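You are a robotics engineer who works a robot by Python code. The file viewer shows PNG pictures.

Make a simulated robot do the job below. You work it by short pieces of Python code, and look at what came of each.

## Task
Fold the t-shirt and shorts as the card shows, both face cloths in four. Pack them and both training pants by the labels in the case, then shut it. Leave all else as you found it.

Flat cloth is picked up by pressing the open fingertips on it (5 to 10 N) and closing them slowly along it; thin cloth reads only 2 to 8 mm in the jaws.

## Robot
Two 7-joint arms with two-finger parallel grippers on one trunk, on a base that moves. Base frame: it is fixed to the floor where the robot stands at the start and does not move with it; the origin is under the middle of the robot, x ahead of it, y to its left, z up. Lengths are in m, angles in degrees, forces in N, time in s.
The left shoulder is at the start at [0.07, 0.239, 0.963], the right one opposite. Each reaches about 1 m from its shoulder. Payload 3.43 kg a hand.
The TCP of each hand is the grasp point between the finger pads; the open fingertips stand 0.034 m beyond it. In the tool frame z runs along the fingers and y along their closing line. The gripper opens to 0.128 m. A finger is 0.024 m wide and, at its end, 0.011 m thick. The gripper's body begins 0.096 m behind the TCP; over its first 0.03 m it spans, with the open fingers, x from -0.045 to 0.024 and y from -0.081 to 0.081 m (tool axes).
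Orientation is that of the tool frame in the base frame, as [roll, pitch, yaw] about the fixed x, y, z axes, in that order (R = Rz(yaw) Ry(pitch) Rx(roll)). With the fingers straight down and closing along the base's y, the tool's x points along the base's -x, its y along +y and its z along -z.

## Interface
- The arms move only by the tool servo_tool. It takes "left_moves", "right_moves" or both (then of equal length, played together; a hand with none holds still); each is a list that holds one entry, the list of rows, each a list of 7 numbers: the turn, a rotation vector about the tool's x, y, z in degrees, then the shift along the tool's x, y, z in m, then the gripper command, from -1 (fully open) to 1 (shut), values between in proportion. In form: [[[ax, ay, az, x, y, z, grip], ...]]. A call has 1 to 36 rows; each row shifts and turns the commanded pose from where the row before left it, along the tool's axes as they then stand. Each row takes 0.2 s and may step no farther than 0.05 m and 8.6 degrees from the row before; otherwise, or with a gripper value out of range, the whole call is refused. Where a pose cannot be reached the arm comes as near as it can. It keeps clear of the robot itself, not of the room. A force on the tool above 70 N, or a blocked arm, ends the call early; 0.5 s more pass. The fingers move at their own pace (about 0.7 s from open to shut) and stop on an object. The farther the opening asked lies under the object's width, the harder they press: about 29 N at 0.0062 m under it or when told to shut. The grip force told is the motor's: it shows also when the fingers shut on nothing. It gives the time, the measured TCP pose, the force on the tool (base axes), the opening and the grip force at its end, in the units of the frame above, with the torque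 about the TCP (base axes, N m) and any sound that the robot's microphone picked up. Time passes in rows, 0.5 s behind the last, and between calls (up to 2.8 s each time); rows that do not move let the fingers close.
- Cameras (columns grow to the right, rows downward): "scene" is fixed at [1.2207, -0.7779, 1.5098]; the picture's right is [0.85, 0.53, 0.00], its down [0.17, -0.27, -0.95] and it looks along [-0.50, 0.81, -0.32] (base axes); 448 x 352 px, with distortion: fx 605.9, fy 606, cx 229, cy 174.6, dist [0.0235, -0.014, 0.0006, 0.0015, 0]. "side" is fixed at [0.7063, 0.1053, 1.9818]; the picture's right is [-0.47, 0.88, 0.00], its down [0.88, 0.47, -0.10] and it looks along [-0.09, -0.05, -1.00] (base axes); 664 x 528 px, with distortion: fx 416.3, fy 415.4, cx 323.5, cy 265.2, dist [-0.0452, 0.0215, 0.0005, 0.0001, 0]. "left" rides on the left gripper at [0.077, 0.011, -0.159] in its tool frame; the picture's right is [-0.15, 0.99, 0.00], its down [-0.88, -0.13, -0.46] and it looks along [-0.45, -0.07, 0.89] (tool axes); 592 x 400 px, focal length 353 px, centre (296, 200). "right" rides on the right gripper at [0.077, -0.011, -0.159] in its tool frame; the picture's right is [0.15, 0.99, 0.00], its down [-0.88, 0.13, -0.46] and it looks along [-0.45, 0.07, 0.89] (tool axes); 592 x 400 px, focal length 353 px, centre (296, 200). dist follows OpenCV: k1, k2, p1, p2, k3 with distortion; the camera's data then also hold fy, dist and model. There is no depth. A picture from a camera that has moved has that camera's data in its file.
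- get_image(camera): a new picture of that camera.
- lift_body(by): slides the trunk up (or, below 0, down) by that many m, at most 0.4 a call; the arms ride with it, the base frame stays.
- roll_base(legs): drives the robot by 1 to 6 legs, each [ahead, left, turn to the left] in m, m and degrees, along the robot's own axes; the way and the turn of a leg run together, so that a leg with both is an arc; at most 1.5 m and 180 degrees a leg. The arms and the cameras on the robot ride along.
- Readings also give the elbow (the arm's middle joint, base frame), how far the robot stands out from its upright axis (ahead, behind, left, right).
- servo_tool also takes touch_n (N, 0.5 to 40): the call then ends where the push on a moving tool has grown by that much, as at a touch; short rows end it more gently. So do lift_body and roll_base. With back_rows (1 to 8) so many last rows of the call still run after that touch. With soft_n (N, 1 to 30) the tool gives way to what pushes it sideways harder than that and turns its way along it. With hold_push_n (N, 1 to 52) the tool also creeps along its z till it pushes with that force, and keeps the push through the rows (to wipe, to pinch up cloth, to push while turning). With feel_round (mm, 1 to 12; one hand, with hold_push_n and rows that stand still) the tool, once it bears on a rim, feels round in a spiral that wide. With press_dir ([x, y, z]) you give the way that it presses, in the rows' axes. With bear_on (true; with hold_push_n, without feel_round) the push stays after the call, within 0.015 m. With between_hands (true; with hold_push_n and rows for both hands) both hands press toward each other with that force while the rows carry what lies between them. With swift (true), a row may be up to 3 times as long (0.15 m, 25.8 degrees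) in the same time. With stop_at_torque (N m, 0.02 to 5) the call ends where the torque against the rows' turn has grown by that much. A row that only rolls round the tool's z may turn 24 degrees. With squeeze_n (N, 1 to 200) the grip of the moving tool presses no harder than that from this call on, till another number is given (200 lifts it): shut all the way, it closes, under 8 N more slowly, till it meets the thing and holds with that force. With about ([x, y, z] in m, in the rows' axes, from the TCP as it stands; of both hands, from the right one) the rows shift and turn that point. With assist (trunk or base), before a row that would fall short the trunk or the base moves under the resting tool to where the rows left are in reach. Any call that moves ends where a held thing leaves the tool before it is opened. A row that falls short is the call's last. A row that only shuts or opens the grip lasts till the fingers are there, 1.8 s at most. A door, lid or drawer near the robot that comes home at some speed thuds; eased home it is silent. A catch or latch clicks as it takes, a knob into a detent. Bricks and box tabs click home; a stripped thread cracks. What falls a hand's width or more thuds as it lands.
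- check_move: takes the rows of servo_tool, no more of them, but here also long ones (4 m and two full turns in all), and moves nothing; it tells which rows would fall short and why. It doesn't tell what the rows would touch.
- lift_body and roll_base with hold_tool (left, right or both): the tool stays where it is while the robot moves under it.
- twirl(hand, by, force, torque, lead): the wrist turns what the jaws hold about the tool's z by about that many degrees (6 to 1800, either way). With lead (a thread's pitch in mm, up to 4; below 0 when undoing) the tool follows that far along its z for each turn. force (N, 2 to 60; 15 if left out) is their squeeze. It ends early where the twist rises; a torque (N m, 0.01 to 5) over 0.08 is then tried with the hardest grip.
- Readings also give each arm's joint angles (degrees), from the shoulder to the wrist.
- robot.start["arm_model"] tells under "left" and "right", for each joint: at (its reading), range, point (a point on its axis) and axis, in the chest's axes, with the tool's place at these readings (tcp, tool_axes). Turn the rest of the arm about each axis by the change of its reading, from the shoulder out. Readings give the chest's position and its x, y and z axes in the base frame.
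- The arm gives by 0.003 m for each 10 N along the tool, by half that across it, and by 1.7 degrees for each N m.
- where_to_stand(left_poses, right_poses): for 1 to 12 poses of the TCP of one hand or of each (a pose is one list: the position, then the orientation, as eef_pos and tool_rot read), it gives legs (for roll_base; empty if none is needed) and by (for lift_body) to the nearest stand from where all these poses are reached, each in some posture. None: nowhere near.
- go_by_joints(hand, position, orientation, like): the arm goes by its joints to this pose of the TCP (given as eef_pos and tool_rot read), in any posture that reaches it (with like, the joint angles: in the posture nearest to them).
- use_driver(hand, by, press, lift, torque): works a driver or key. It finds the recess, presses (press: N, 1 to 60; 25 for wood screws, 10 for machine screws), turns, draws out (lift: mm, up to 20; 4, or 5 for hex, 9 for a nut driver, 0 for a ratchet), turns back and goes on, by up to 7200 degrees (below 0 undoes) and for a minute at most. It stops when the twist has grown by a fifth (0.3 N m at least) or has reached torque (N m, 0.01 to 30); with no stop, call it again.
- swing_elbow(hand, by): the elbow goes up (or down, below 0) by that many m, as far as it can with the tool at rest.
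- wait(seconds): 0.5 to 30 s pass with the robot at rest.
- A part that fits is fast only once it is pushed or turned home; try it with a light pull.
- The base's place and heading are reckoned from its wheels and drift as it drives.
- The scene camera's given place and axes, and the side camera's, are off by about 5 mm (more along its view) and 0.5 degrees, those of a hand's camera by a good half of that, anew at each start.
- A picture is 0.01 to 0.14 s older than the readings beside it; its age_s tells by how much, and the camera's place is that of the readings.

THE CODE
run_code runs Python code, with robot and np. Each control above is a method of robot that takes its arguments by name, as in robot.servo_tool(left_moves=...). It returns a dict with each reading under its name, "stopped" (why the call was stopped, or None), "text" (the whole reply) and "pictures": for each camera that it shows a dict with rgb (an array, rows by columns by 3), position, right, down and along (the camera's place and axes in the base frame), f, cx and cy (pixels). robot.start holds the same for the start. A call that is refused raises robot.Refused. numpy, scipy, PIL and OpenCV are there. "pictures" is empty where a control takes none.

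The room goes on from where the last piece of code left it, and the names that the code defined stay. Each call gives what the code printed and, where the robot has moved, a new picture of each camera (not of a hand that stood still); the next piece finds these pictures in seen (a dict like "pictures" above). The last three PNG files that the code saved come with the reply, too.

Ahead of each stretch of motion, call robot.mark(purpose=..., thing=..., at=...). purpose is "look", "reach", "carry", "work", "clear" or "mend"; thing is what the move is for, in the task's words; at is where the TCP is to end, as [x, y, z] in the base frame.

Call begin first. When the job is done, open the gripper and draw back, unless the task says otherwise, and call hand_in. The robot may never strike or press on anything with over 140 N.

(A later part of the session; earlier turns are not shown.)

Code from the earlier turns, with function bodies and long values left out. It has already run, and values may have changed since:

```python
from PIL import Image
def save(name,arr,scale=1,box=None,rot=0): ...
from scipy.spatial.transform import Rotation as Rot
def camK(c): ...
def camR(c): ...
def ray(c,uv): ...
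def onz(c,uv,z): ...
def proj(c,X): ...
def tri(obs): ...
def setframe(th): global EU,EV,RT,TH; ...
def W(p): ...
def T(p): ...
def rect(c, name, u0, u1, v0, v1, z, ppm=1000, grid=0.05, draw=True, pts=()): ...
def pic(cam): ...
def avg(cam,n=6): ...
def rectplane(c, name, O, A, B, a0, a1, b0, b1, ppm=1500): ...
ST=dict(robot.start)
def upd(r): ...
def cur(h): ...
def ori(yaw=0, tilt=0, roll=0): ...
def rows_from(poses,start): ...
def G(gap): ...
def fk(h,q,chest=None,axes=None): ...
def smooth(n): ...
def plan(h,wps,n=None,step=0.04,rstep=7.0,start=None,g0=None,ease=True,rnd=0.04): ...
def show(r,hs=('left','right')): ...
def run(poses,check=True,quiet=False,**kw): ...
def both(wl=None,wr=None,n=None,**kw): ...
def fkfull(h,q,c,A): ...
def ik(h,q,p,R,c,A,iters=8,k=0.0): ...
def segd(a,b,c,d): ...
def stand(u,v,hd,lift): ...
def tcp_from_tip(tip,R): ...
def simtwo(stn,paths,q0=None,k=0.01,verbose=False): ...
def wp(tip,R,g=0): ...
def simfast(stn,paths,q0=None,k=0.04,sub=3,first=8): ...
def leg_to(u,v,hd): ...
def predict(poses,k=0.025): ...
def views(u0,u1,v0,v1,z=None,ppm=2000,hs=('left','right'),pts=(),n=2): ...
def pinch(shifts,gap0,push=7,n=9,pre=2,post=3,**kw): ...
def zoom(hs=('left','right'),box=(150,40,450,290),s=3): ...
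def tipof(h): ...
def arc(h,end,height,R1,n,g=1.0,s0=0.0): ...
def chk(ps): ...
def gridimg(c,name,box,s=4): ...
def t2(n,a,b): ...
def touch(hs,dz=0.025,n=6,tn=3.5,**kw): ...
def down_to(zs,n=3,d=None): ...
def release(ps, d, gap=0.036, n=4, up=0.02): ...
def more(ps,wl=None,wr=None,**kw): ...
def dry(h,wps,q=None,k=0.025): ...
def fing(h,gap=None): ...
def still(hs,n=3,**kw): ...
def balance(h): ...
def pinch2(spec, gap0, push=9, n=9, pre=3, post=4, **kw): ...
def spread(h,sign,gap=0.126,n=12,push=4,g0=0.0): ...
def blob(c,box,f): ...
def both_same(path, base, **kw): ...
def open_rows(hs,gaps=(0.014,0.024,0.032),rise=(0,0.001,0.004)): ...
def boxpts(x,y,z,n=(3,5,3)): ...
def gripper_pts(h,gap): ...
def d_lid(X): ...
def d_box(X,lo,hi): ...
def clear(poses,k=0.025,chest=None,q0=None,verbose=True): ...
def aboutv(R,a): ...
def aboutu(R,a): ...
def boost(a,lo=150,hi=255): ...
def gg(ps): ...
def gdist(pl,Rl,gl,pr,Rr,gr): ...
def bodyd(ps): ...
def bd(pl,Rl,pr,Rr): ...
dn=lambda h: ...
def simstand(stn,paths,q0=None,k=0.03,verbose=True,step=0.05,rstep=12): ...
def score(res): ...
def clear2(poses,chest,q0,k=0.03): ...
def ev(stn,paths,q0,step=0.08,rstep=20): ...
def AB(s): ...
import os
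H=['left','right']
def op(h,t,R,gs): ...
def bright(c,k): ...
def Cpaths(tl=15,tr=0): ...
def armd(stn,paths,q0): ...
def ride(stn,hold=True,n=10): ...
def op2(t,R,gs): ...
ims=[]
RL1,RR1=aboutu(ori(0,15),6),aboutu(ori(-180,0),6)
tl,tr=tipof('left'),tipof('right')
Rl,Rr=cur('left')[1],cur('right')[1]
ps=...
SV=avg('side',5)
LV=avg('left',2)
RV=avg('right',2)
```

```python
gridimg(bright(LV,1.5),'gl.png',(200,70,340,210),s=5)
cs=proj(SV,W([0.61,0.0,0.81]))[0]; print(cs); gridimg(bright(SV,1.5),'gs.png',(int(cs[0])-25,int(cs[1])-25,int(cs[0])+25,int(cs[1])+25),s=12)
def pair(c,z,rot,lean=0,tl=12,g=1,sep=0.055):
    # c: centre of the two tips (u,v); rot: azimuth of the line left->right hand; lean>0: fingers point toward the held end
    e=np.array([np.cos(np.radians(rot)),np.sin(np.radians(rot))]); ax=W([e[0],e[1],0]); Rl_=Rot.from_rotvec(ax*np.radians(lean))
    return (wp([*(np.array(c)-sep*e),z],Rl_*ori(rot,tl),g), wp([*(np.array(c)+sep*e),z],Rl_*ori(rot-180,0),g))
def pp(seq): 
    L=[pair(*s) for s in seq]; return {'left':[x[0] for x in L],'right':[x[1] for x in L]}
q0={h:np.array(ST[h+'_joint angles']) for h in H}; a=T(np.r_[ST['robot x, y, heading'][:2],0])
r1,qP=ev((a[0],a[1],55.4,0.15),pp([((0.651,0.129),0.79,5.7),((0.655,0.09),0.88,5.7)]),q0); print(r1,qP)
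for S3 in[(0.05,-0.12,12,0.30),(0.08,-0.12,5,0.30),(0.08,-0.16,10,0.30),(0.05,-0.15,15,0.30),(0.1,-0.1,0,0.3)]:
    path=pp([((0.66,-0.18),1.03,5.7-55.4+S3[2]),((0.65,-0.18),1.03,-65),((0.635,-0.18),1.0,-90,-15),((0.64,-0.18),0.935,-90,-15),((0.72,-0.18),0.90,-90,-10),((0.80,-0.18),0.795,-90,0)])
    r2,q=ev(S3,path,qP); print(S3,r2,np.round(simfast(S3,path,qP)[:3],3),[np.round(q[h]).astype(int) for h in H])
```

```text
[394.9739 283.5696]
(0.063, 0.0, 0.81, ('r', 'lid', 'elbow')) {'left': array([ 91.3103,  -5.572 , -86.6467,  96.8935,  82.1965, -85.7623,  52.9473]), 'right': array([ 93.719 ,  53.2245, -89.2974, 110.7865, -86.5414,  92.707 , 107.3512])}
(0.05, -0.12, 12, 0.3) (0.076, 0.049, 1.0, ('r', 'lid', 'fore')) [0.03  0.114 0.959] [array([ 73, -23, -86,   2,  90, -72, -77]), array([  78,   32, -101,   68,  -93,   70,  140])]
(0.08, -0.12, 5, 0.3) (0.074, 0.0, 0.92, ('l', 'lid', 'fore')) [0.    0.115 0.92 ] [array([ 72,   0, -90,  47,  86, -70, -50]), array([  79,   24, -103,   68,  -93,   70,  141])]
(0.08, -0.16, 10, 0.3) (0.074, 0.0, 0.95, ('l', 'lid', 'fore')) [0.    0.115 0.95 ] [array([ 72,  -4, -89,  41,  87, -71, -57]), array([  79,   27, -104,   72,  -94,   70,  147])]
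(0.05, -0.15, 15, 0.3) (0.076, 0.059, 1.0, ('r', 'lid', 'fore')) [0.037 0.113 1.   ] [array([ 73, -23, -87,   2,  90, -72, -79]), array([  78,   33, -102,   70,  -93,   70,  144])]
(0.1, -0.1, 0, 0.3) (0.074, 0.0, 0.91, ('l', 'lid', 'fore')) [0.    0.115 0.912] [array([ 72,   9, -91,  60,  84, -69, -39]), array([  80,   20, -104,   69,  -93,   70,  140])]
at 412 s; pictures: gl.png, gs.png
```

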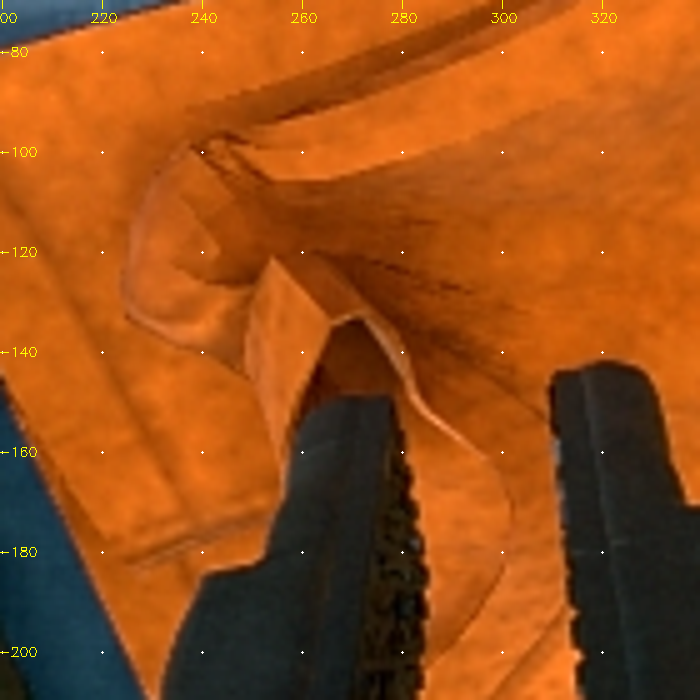

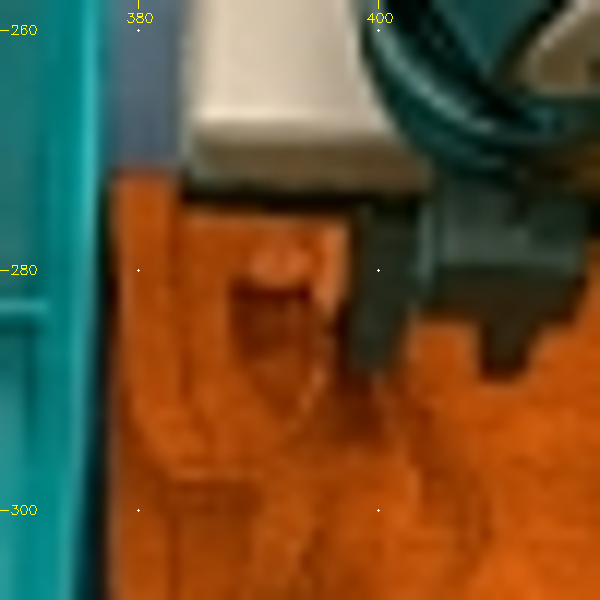

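```python
X,e=tri([(LV,(254,121)),(SV,(395,279))]); print(np.round(T(X),3),e)
Rl=cur('left')[1]; g16=G(0.016)
wl=[wp([0.609,0.044,0.812],Rl,g16),wp([0.609,0.01,0.807],Rl,g16),wp([0.609,-0.013,0.803],Rl,g16)]
L0=plan('left',wl,step=0.012,rnd=0.012)
hl,hr=pair((0.651,0.129),0.845,5.7,g=G(0.055))
L1=plan('left',[wp([0.607,-0.012,0.85],Rl,g16),hl],start=L0[-1][:2],g0=g16,step=0.028,rnd=0.025)
n=len(L0)+len(L1); R1=plan('right',[hr],n=8)
ps={'left':L0+L1,'right':R1+[R1[-1]]*(n-8)}
clear(ps); gg(ps); predict(ps)
robot.mark(purpose='mend',thing='t-shirt',at=list(map(float,L0[-1][0])))
r=run(ps); LV=avg('left',2); RV=avg('right',2)
rect(bright(LV,1.3),'left_top.png',0.52,0.78,-0.07,0.24,0.795,ppm=2600,grid=0.025,pts=fing('left')); rect(bright(RV,1.3),'right_top.png',0.52,0.78,-0.07,0.24,0.795,ppm=2600,grid=0.025,pts=fing('right'))
```

```text
[0.597 0.004 0.801] [array([-4.1, -0.8]), array([0.9, 0.4])]
left {'case': (0.011, 'hand', 9)} [ 90  -1 -90  97  81 -82  49] elb [0.27 0.32 1.11]
right {'lid': (0.056, 'elbow', 0)} [ 92  48 -92 106 -89  89 108] elb [ 0.81 -0.19  1.12]
grippers apart 0.048 at row 17, end 0.048
left n 18 elbow min [0.27 0.24 1.08] max [0.35 0.32 1.12] wrist max [0.54 0.12 1.11] err 0.000 lim 0.93 q [ 90.  -1. -90.  97.  81. -82.  49.]
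right n 18 elbow min [ 0.81 -0.25  1.11] max [ 0.82 -0.19  1.12] wrist max [0.73 0.13 1.13] err 0.000 lim 0.81 q [ 92.  48. -92. 106. -89.  89. 108.]
arms apart 0.12
t 416.5 stopped None
left T [0.5891 0.1226 0.8781] rot [-179.9, 12.1, -149.9] F [ 0.8 -0.4 -0.8] gap 0.0555 gf 0.0 elb [0.27 0.32 1.08] q [85.3, -1.6, -85.4, 97.3, 76.8, -87.2, 48.5]
right T [0.7057 0.1356 0.8789] rot [-179.9, 0.0, 30.2] F [ 0.1 -0.4  0.1] gap 0.0559 gf 0.0 elb [ 0.81 -0.19  1.1 ] q [88.1, 48.1, -86.8, 106.1, -90.9, 91.9, 107.6]
  > left joints allow a turn about the tool's z of: [220.0, -130.0]
  > right joints allow a turn about the tool's z of: [60.0, -280.0]
at 417 s; pictures: scene, right, left, side, left_top.png, right_top.png
```

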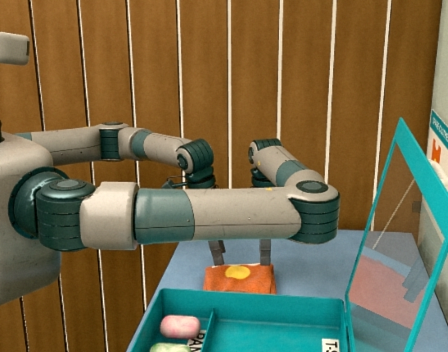

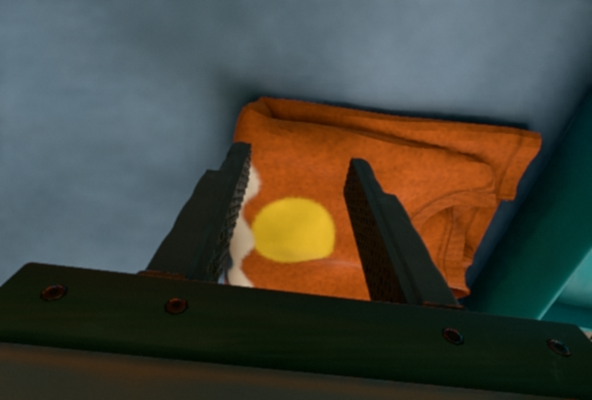

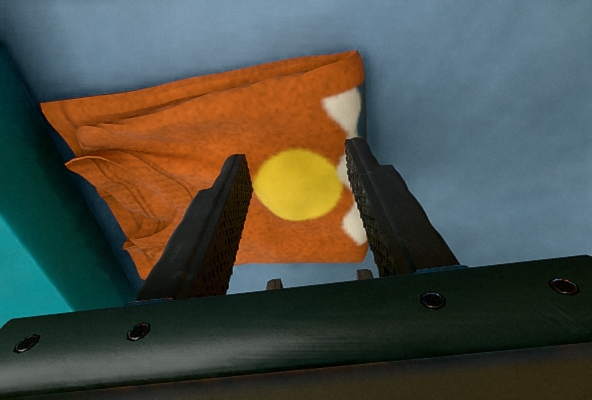

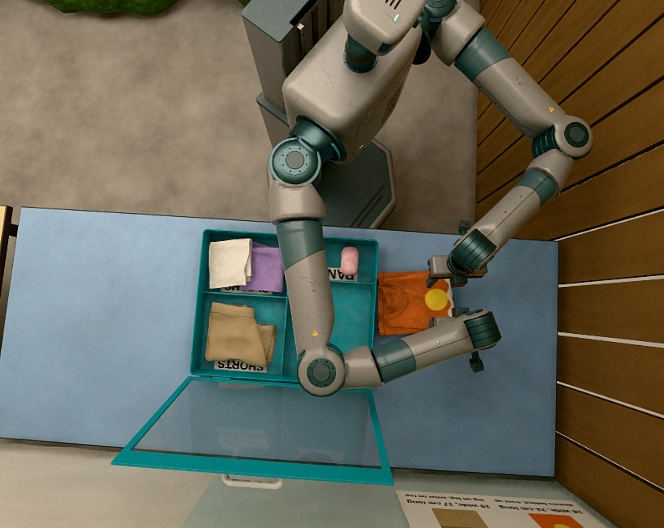

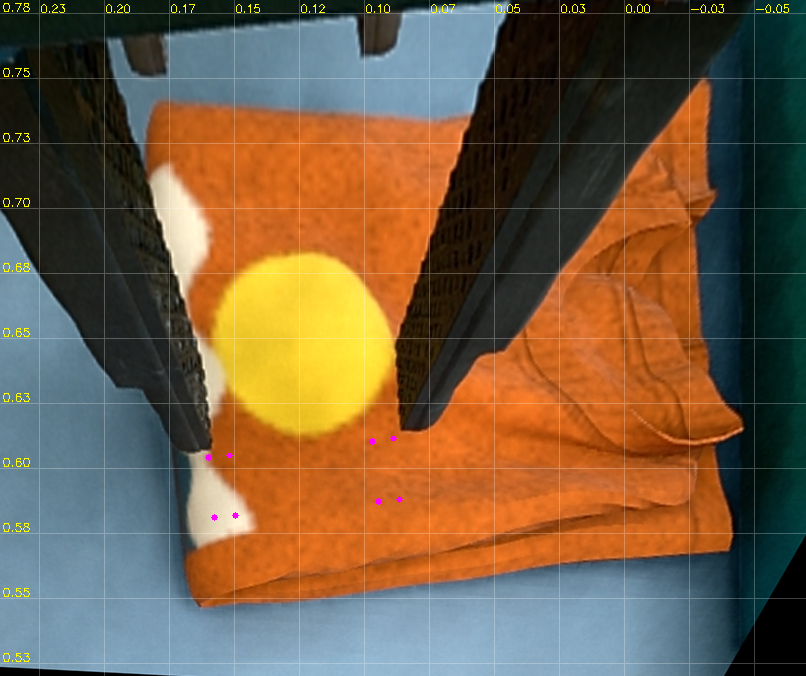

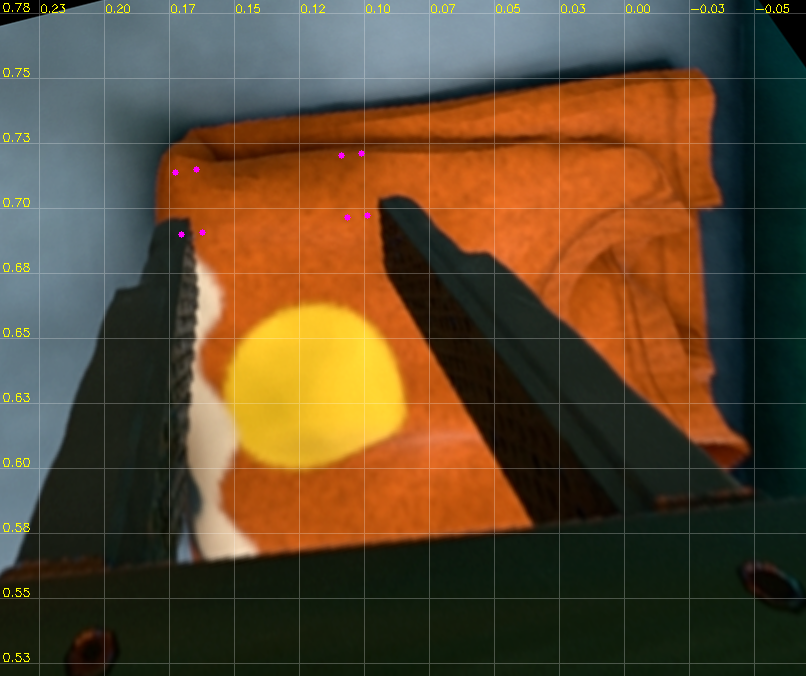

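```python
hl,hr=pair((0.646,0.125),0.801,5.2,g=G(0.055))
ps=both([hl],[hr],n=4); gg(ps)
robot.mark(purpose='reach',thing='t-shirt',at=list(map(float,ps['right'][-1][0])))
r=run(ps,quiet=True)
r=still(H,5,hold_push_n=7); bl=balance('left'); br=balance('right'); print(bl,br); show(r)
zoom(box=(150,40,450,270),s=2.4)
```

```text
grippers apart 0.048 at row 3, end 0.048
left F tool [-1.  -0.1 -3.8] load centre y 0.0105 of +-0.0316, x 0.0522 tool y in table [-0.098  0.995 -0.   ] z 0.8249
right F tool [-0.1 -0.1 -4.4] load centre y 0.0213 of +-0.0314, x 0.0095 tool y in table [ 0.092 -0.996 -0.002] z 0.825
0.33207808422666274 0.6779263215143174
t 420.0 stopped None
left T [0.5861 0.1199 0.8249] rot [-180.0, 12.1, -149.9] F [ 0.2 -0.1  3.9] gap 0.0551 gf 0.2 elb [0.27 0.32 1.05] q [80.9, -1.4, -88.8, 97.3, 72.0, -84.5, 48.8]
right T [0.7003 0.1298 0.825 ] rot [-179.9, -0.3, 29.8] F [-0.1  0.   4.4] gap 0.0548 gf 0.0 elb [ 0.81 -0.19  1.08] q [83.1, 48.4, -88.5, 107.2, -95.8, 87.9, 109.1]
  > left joints allow a turn about the tool's z of: [220.0, -140.0]
  > right joints allow a turn about the tool's z of: [60.0, -280.0]
at 421 s; pictures: scene, right, left, side, zoom.png
```

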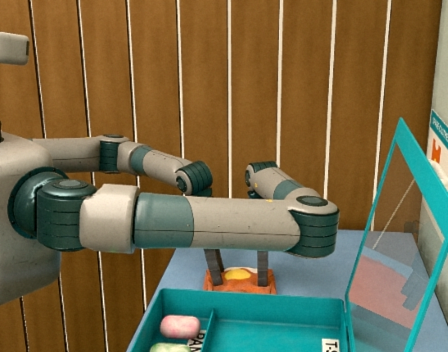

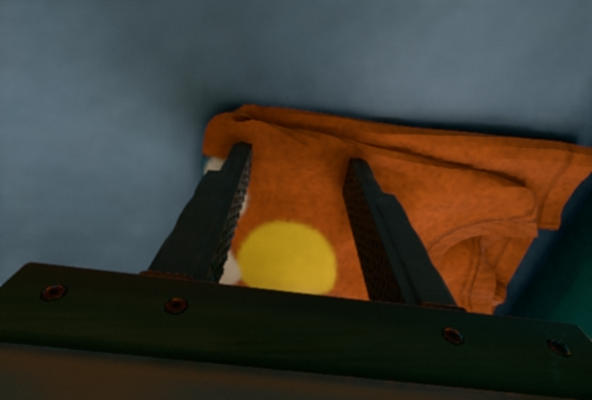

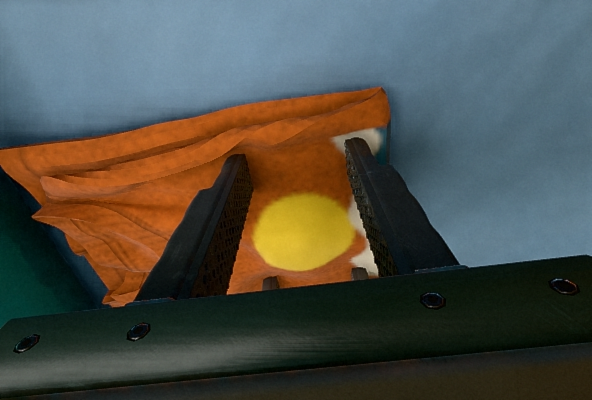

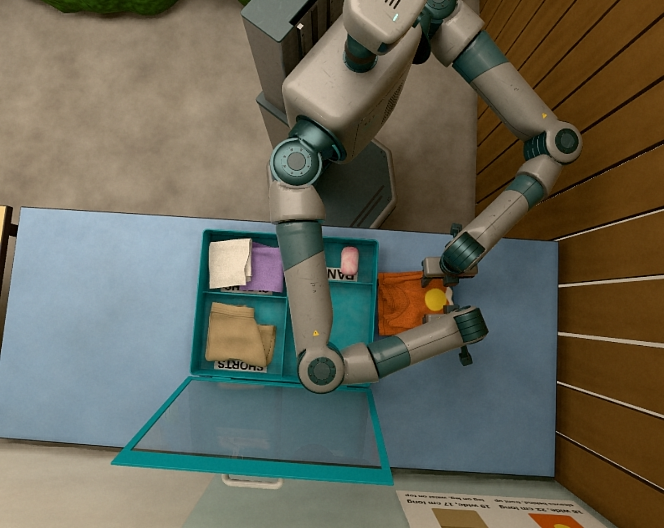

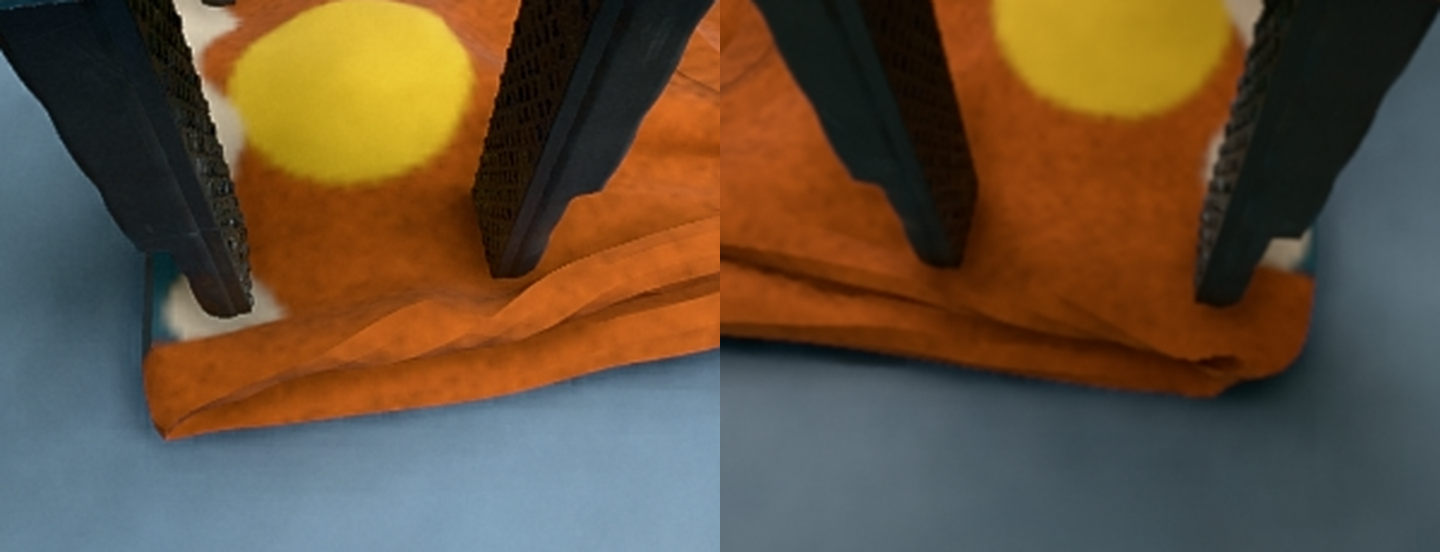

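```python
robot.mark(purpose='reach',thing='t-shirt',at=list(map(float,cur('right')[0])))
ps={}
for h,rl in(('left',0.3),('right',0.8)):
    p,R=cur(h); R2=R*Rot.from_euler('x',-rl,degrees=True)
    ps[h]=[(p,R2,G(0.055))]*3+[(p+np.array([0,0,1e-4*(i%2)]),R2,G(g)) for i,g in enumerate((0.05,0.045,0.04,0.035,0.03,0.025,0.02))]+[(p,R2,1.0)]*4
r=run(ps,hold_push_n=10)
zoom(box=(150,40,450,270),s=2.4); SV=avg('side',4); rect(bright(SV,1.3),'side_top.png',0.52,0.80,-0.08,0.22,0.795,ppm=2400)
```

```text
t 424.5 stopped None
left T [0.587  0.1201 0.8245] rot [179.8, 12.1, -150.0] F [0.8 0.2 9.9] gap 0.0115 gf 27.8 elb [0.27 0.32 1.04] q [80.8, -1.6, -88.9, 97.0, 71.8, -84.6, 48.6]
right T [0.6999 0.1307 0.8247] rot [179.3, -0.3, 29.8] F [-0.5 -0.2 10.6] gap 0.0089 gf 27.2 elb [ 0.81 -0.19  1.08] q [83.1, 47.8, -88.5, 106.5, -95.6, 88.6, 108.9]
  > left joints allow a turn about the tool's z of: [220.0, -140.0]
  > right joints allow a turn about the tool's z of: [60.0, -280.0]
at 426 s; pictures: scene, right, left, side, zoom.png, side_top.png
```

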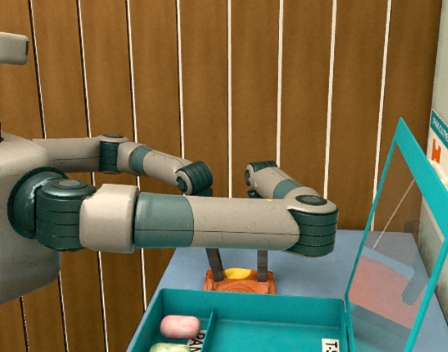

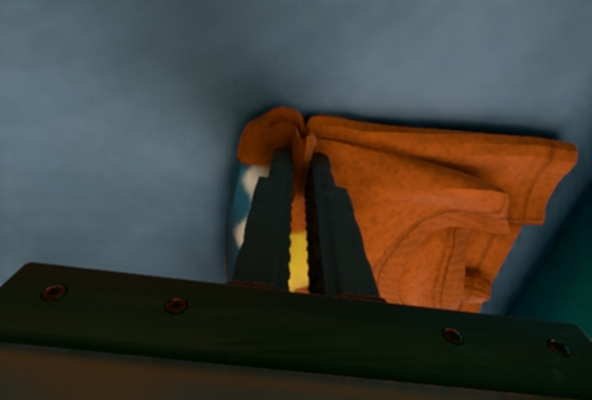

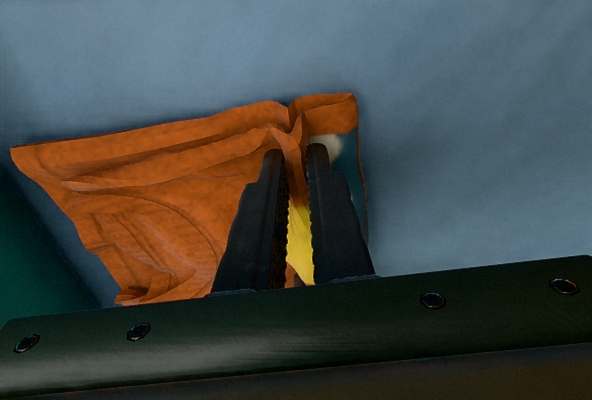

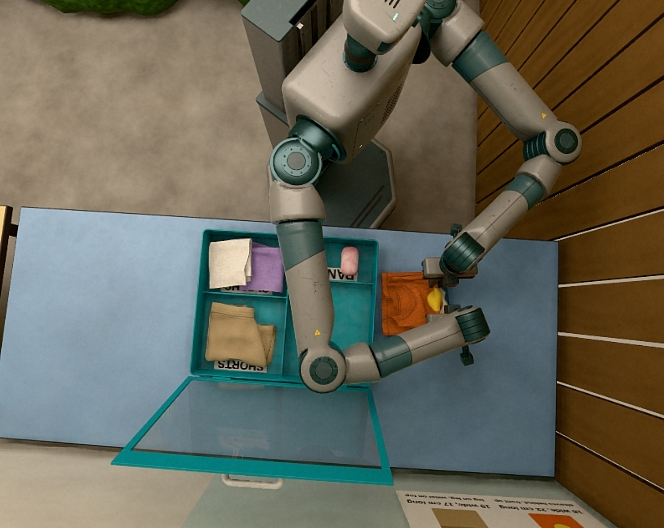

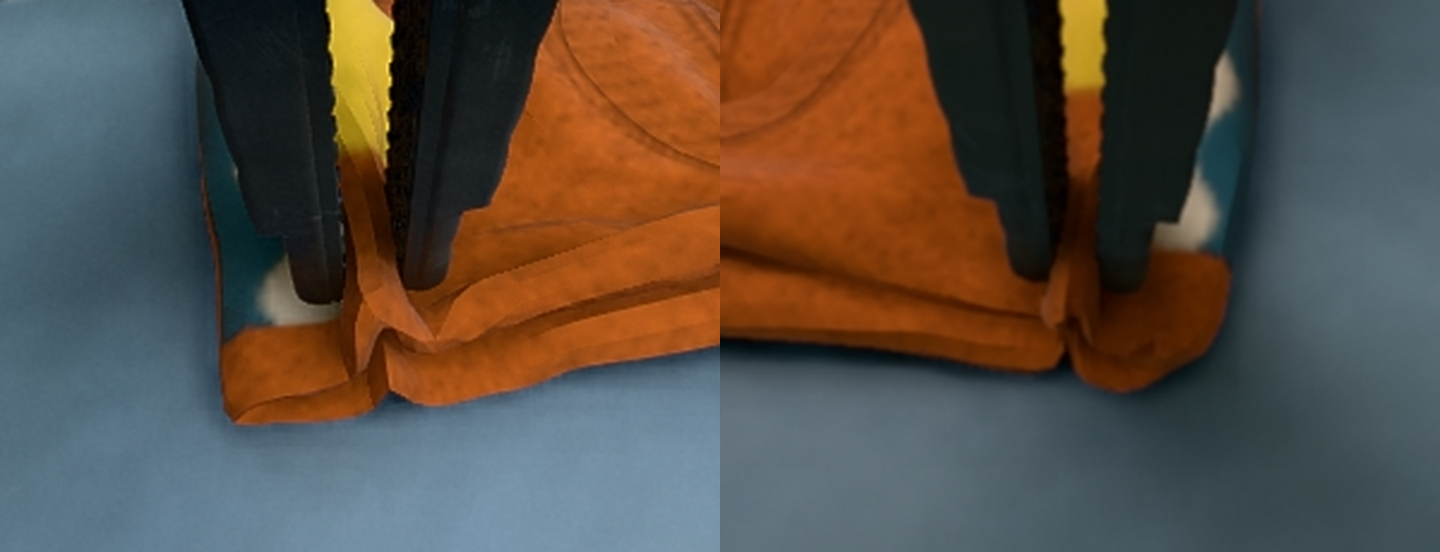

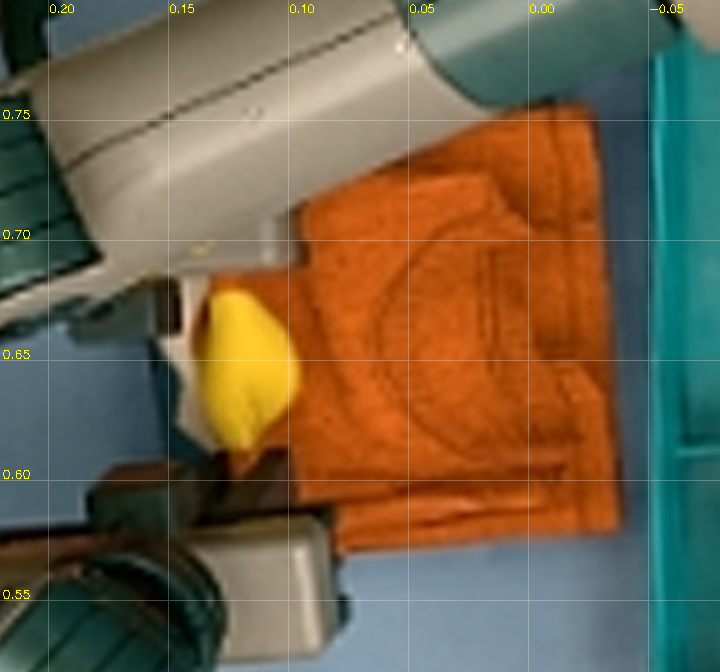

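```python
c0=(tipof('left')+tipof('right'))/2; sep=np.linalg.norm((tipof('left')-tipof('right'))[:2])/2; print(c0,sep)
P=pp([((c0[0]+0.001,c0[1]-0.012),0.84,5.2,0,12,1,sep),((c0[0]+0.004,c0[1]-0.045),0.91,5.2,0,12,1,sep),((c0[0]+0.005,c0[1]-0.055),0.945,5.2,0,12,1,sep)])
ps=both(P['left'],P['right'],step=0.018); clear(ps); gg(ps)
robot.mark(purpose='carry',thing='t-shirt',at=list(map(float,W([0.79,-0.235,0.83]))))
r=run(ps); zoom(box=(130,0,470,260),s=2.2); save('sc.png',avg('scene',3)['rgb'],5,box=(180,190,320,305))
```

```text
[0.6471 0.1256 0.791 ] 0.053216270237392144
left {} [ 97  -7 -82  96  88 -89  54] elb [0.3  0.29 1.17]
right {'lid': (0.059, 'elbow', 0)} [100  55 -86 113 -80  98 109] elb [ 0.81 -0.24  1.16]
grippers apart 0.045 at row 0, end 0.045
t 429.3 stopped None
left T [0.5927 0.0654 0.9733] rot [179.9, 11.9, -150.5] F [ 1.5  0.2 -1.2] gap 0.0115 gf 27.1 elb [0.3  0.29 1.14] q [92.5, -7.9, -78.2, 96.8, 84.0, -94.1, 53.6]
right T [0.7067 0.0749 0.9747] rot [179.8, 0.5, 29.8] F [-0.8  0.2 -0.9] gap 0.0085 gf 25.7 elb [ 0.81 -0.24  1.14] q [95.8, 54.8, -81.8, 112.8, -81.4, 100.6, 109.2]
  > left joints allow a turn about the tool's z of: [220.0, -120.0]
  > right joints allow a turn about the tool's z of: [60.0, -280.0]
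at 431 s; pictures: scene, right, left, side, zoom.png, sc.png
```

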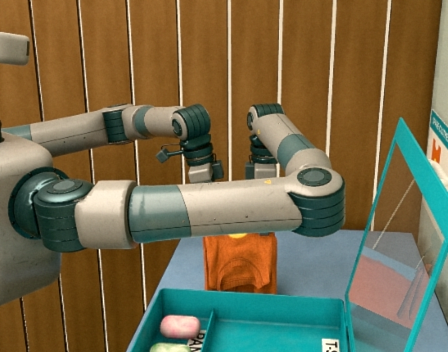

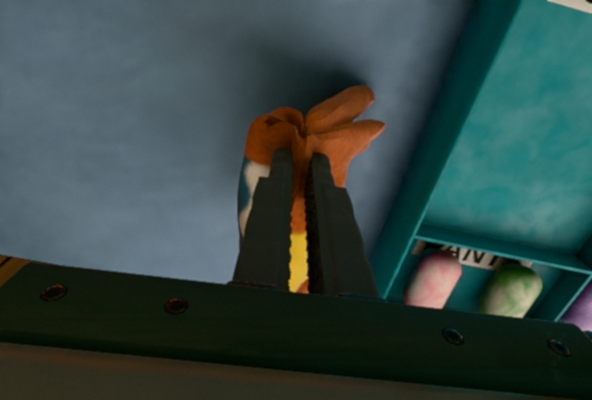

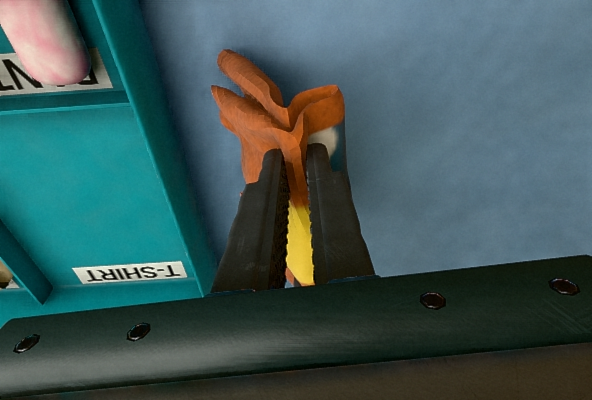

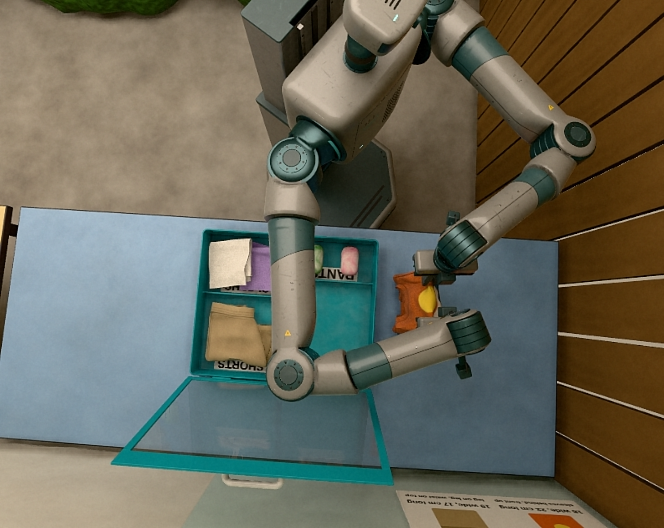

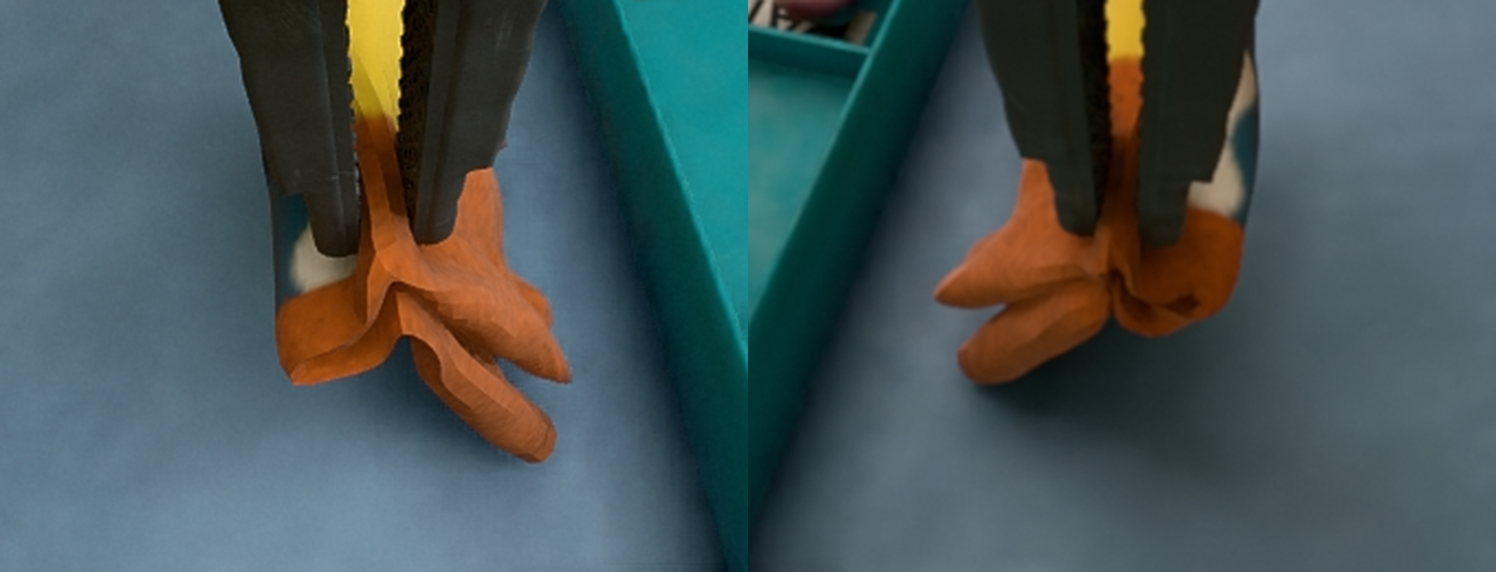

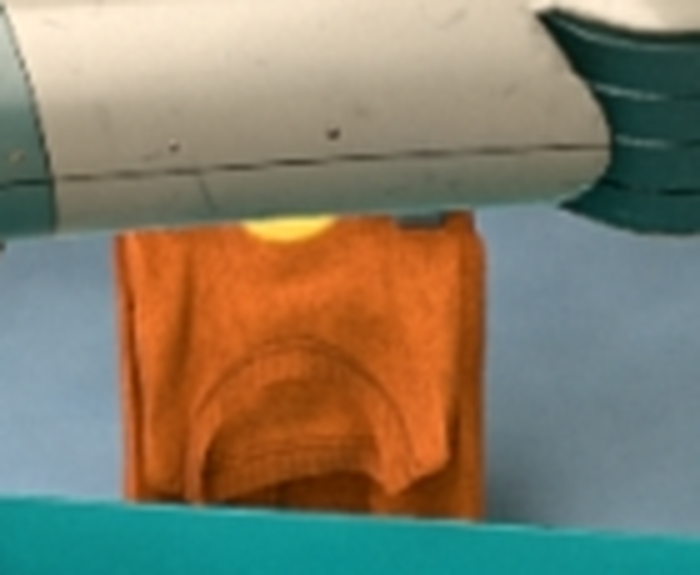

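```python
r=upd(robot.lift_body(by=0.11)); show(r)
q0={h:np.array(ST[h+'_joint angles']) for h in H}; a=T(np.r_[ST['robot x, y, heading'][:2],0]); hd0=ST['robot x, y, heading'][2]-24.5; lf=ST['chest position'][2]-0.964
S3=(0.10,-0.115,6,lf); leg=leg_to(*S3[:3]); print(leg,lf)
for f in np.linspace(0.2,1,5):
    th=np.radians(leg[2]*f); V=np.array([[np.sin(th),-(1-np.cos(th))],[1-np.cos(th),np.sin(th)]])/np.radians(leg[2]); d=Rot.from_euler('z',hd0,degrees=True).apply(np.r_[V@leg[:2],0])
    s_=(a[0]+d[0],a[1]+d[1],hd0+leg[2]*f,lf); ch=stand(*s_); ps={}
    for h in H:
        tp,tR,_,_=fkfull(h,q0[h],*ch); ps[h]=[(tp,Rot.from_matrix(tR),1.0)]
    print(np.round(s_,2),np.round(T((ps['left'][0][0]+ps['right'][0][0])/2),3)); clear(ps,k=0,chest=ch,q0=q0)
path=pp([((0.65,-0.2),1.05,5.2+leg[2],0,12,1,sep),((0.64,-0.18),1.04,-65,0,12,1,sep),((0.635,-0.175),1.0,-90,-10,12,1,sep),((0.64,-0.175),0.935,-90,-10,12,1,sep),((0.72,-0.175),0.90,-90,-10,12,1,sep),((0.80,-0.175),0.795,-90,0,12,1,sep)])
print(ev(S3,path,q0))
```

```text
t 433.6 stopped None
left T [0.5928 0.0655 1.082 ] rot [179.9, 11.9, -150.5] F [ 1.4 -0.1 -1.4] gap 0.0115 gf 27.0 elb [0.3  0.29 1.25] q [92.6, -7.9, -78.4, 96.8, 84.1, -94.0, 53.6]
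right T [0.7068 0.0749 1.0831] rot [179.7, 0.5, 29.8] F [-0.7 -0.1 -0.3] gap 0.0085 gf 25.9 elb [ 0.81 -0.24  1.25] q [96.1, 54.8, -82.4, 112.8, -81.3, 100.3, 109.2]
[-0.000863632601179934, 0.0969110707728511, -49.400000000000006] 0.25869999999999993
[ 0.13 -0.18 45.52  0.26] [ 0.669 -0.008  1.083]
left {} [ 93  -8 -78  97  84 -94  54] elb [0.37 0.27 1.25]
right {} [ 96  55 -82 113 -81 100 109] elb [ 0.78 -0.34  1.26]
[ 0.12 -0.17 35.64  0.26] [ 0.679 -0.088  1.083]
left {} [ 93  -8 -78  97  84 -94  54] elb [0.43 0.24 1.25]
right {} [ 96  55 -82 113 -81 100 109] elb [ 0.73 -0.43  1.26]
[ 0.11 -0.15 25.76  0.26] [ 0.674 -0.169  1.083]
left {} [ 93  -8 -78  97  84 -94  54] elb [0.49 0.19 1.25]
right {} [ 96  55 -82 113 -81 100 109] elb [ 0.67 -0.52  1.26]
[ 0.1  -0.13 15.88  0.26] [ 0.656 -0.247  1.083]
left {} [ 93  -8 -78  97  84 -94  54] elb [0.53 0.14 1.25]
right {} [ 96  55 -82 113 -81 100 109] elb [ 0.59 -0.59  1.26]
[ 0.1  -0.12  6.    0.26] [ 0.624 -0.321  1.083]
left {} [ 93  -8 -78  97  84 -94  54] elb [0.57 0.08 1.25]
right {} [ 96  55 -82 113 -81 100 109] elb [ 0.5  -0.65  1.26]
((0.074, 0.0, 0.96, ('l', 'lid', 'fore')), {'left': array([ 75.0223,   3.047 , -88.9714,  57.1626,  85.5278, -73.2424, -42.9129]), 'right': array([  83.4683,   28.1769, -104.1147,   78.1749,  -92.2099,   72.0822,  147.0483])})
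at 434 s; pictures: scene, right, left, side
```

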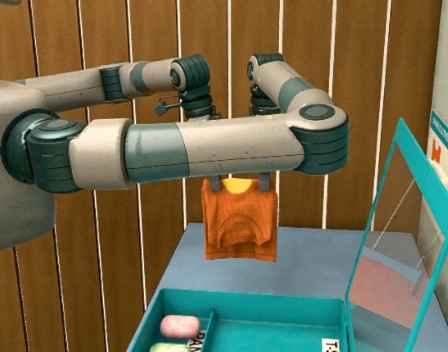

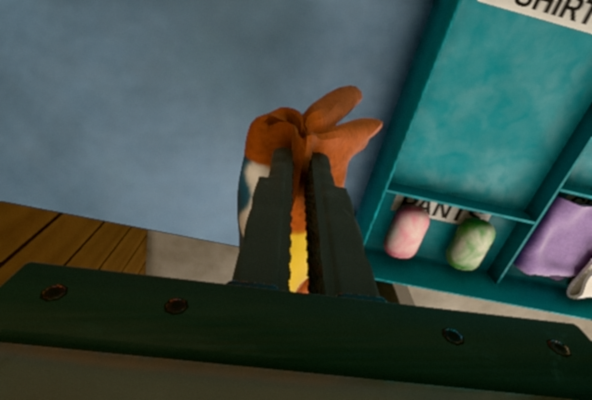

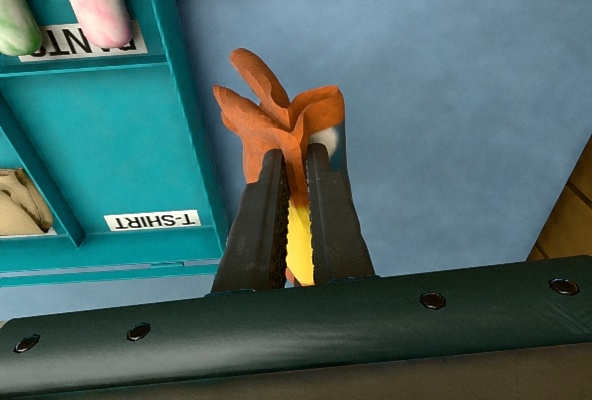

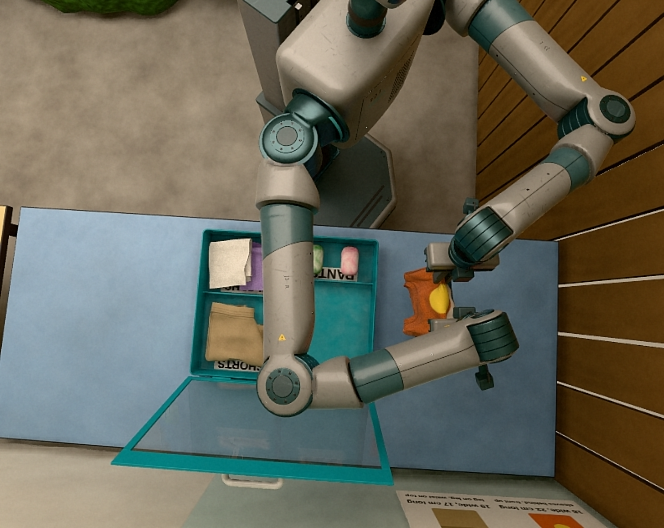

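```python
best=[]
for S3 in[(0.12,-0.07,6,lf),(0.13,-0.08,10,lf),(0.14,-0.05,5,lf),(0.15,-0.06,9,lf),(0.15,-0.08,12,lf),(0.16,-0.03,3,lf)]:
    ch=stand(*S3); c_=T(sum(fkfull(h,q0[h],*ch)[0] for h in H)/2)
    path=pp([((c_[0],c_[1]),1.05,5.2+S3[2]-hd0,0,12,1,sep),((0.65,-0.18),1.02,-75,0,12,1,sep),((0.645,-0.175),0.99,-90,-8,12,1,sep),((0.65,-0.175),0.935,-90,-8,12,1,sep),((0.72,-0.175),0.90,-90,-8,12,1,sep),((0.81,-0.175),0.795,-90,0,12,1,sep)])
    r_,q=ev(S3,path,q0); print(S3[:3],np.round(c_,2),r_,[np.round(q[h]).astype(int) for h in H])
```

```text
(0.12, -0.07, 6) [ 0.64 -0.28  1.08] (0.065, 0.0, 0.96, ('l', 'lid', 'fore')) [array([ 75,  -1, -90,  55,  85, -73, -40]), array([  81,   34, -101,   82,  -95,   74,  146])]
(0.13, -0.08, 10) [ 0.67 -0.25  1.08] (0.065, 0.0, 0.98, ('l', 'lid', 'fore')) [array([ 75,  -5, -91,  54,  86, -73, -42]), array([  81,   40, -101,   89,  -97,   74,  150])]
(0.14, -0.05, 5) [ 0.66 -0.27  1.08] (0.065, 0.0, 0.96, ('l', 'lid', 'fore')) [array([ 75,   0, -91,  61,  84, -72, -34]), array([  81,   37, -101,   87,  -96,   74,  147])]
(0.15, -0.06, 9) [ 0.68 -0.24  1.08] (0.065, 0.0, 0.98, ('l', 'lid', 'fore')) [array([ 75,  -4, -92,  60,  85, -72, -36]), array([  81,   42, -101,   93,  -98,   74,  151])]
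(0.15, -0.08, 12) [ 0.69 -0.23  1.08] (0.065, 0.0, 1.0, ('l', 'lid', 'fore')) [array([ 75,  -6, -92,  58,  85, -73, -39]), array([  81,   44, -101,   95,  -98,   74,  154])]
(0.16, -0.03, 3) [ 0.67 -0.26  1.08] (0.065, 0.0, 0.96, ('l', 'lid', 'fore')) [array([ 75,   2, -92,  67,  83, -71, -28]), array([  81,   37, -101,   90,  -97,   74,  147])]
at 434 s; pictures: none, as the robot has not moved
```

```python
r=upd(robot.roll_base(legs=[leg_to(0.125,-0.055,4)])); show(r); print(T(np.r_[ST['robot x, y, heading'][:2],0]),ST['robot x, y, heading'][2]-24.5)
LV=avg('left',2); RV=avg('right',2)
rect(bright(LV,1.2),'left_top.png',0.46,0.93,-0.42,0.0,0.784,ppm=1600); rect(bright(RV,1.2),'right_top.png',0.46,0.93,-0.42,0.0,0.784,ppm=1600)
print(tipof('left'),tipof('right'),T(cur('right')[1].as_matrix()[:,0]))
```

```text
t 438.2 stopped None
left T [ 0.6079 -0.2277  1.0828] rot [179.9, 11.9, 159.7] F [ 0.3 -0.9 -0.9] gap 0.0107 gf 25.4 elb [0.6  0.14 1.25] q [92.7, -7.9, -78.3, 96.8, 84.1, -94.0, 53.7]
right T [ 0.6879 -0.3089  1.084 ] rot [179.8, 0.1, -20.4] F [-0.2  0.4 -0.4] gap 0.0081 gf 25.2 elb [ 0.52 -0.59  1.26] q [96.3, 54.8, -82.4, 113.1, -81.5, 100.4, 109.7]
[ 0.1257 -0.0563  0.    ] 5.5
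[ 0.6129 -0.2326  1.0495] [ 0.6878 -0.3089  1.05  ] [ 0.7083 -0.7059 -0.0017]
at 439 s; pictures: scene, right, left, side, left_top.png, right_top.png
```

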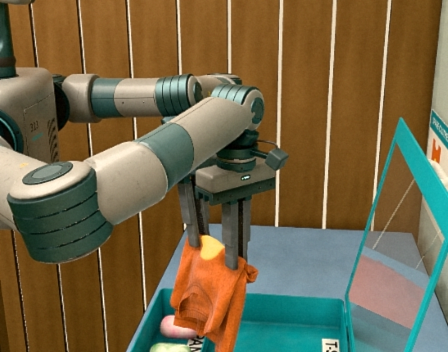

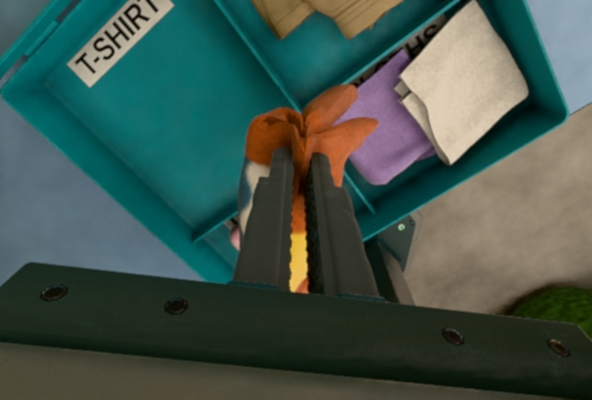

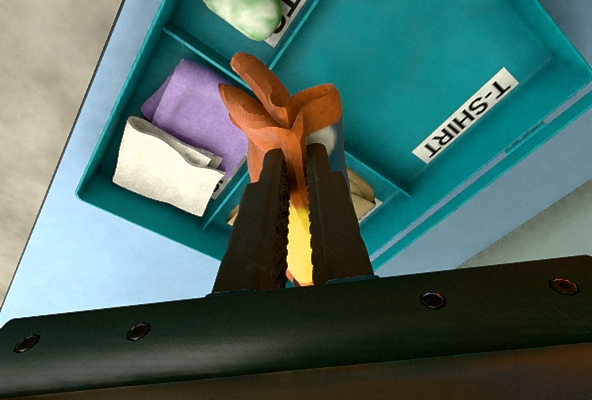

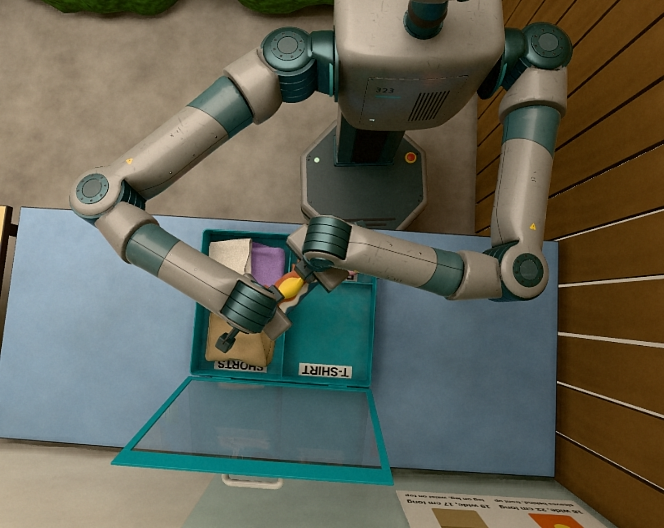

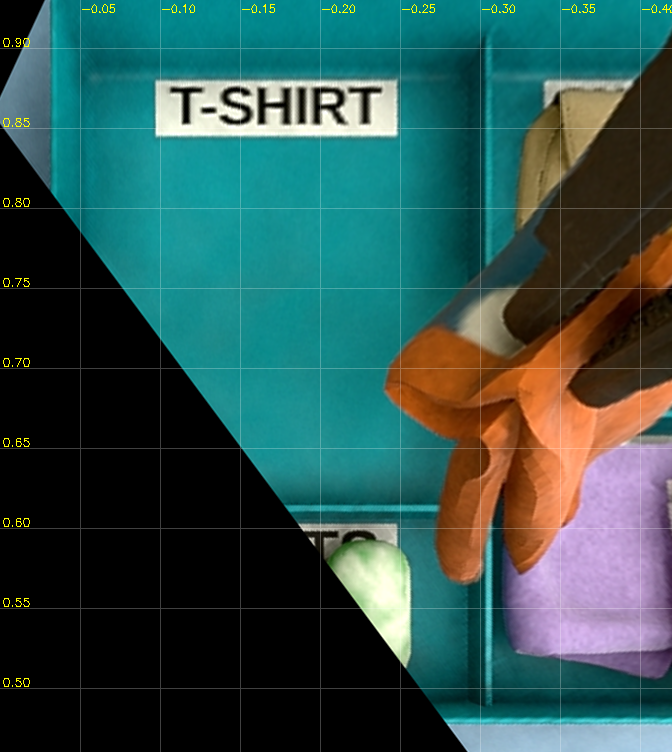

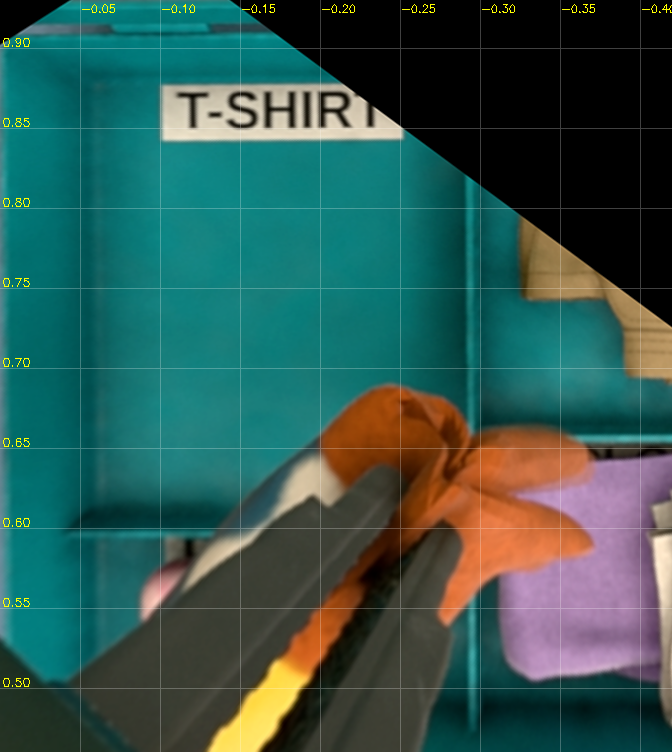

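```python
c0=(tipof('left')+tipof('right'))/2; d=tipof('right')-tipof('left'); rot0=np.degrees(np.arctan2(d[1],d[0])); sep=np.linalg.norm(d[:2])/2; print(c0,rot0,sep)
seq=[((c0[0]+(0.665-c0[0])*s,c0[1]+(-0.179-c0[1])*s),1.05-0.02*s,rot0+(-90-rot0)*s,0,12,1,sep) for s in(0.25,0.5,0.75,1.0)]+[((0.665,-0.179),0.99,-90,0,12,1,sep)]
P=pp(seq); ps=both(P['left'],P['right'],step=0.02,rstep=4.5,rnd=0.02); clear(ps); gg(ps); predict(ps)
r=run(ps); LV=avg('left',2); RV=avg('right',2); CV=avg('scene',3); SV=avg('side',3)
gridimg(bright(LV,1.3),'gl.png',(170,20,400,220),s=3); gridimg(bright(RV,1.3),'gr.png',(200,40,430,240),s=3); gridimg(CV,'gc.png',(150,220,310,352),s=5)
```

```text
[ 0.6504 -0.2708  1.0498] -45.55080186409739 0.053472077422507425
left {} [ 89   9 -84  97  92 -84  -7] elb [0.59 0.26 1.22]
right {} [ 98  47 -95 118 -84  89 166] elb [ 0.55 -0.55  1.26]
grippers apart 0.045 at row 1, end 0.045
left n 14 elbow min [0.59 0.15 1.22] max [0.6  0.26 1.25] wrist max [ 0.67 -0.07  1.31] err 0.000 lim 0.81 q [ 89.   9. -84.  97.  92. -84.  -7.]
right n 14 elbow min [ 0.52 -0.59  1.26] max [ 0.55 -0.55  1.28] wrist max [ 0.69 -0.23  1.32] err 0.000 lim 0.97 q [ 98.  47. -95. 118. -84.  89. 166.]
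arms apart 0.11
t 444.7 stopped None
left T [ 0.6653 -0.1177  1.0235] rot [180.0, 11.8, 114.7] F [ 0.3 -0.6 -0.6] gap 0.0104 gf 24.1 elb [0.59 0.25 1.19] q [84.2, 7.7, -77.8, 97.5, 87.0, -90.3, -6.4]
right T [ 0.6649 -0.2317  1.0243] rot [-180.0, 0.1, -65.4] F [ 0.1  0.5 -0.2] gap 0.0081 gf 24.7 elb [ 0.55 -0.55  1.24] q [92.3, 47.5, -86.7, 118.7, -86.3, 93.5, 166.7]
  > left joints allow a turn about the tool's z of: [160.0, -180.0]
  > right joints allow a turn about the tool's z of: [0.0, -330.0]
at 446 s; pictures: scene, right, left, side, gl.png, gr.png, gc.png
```

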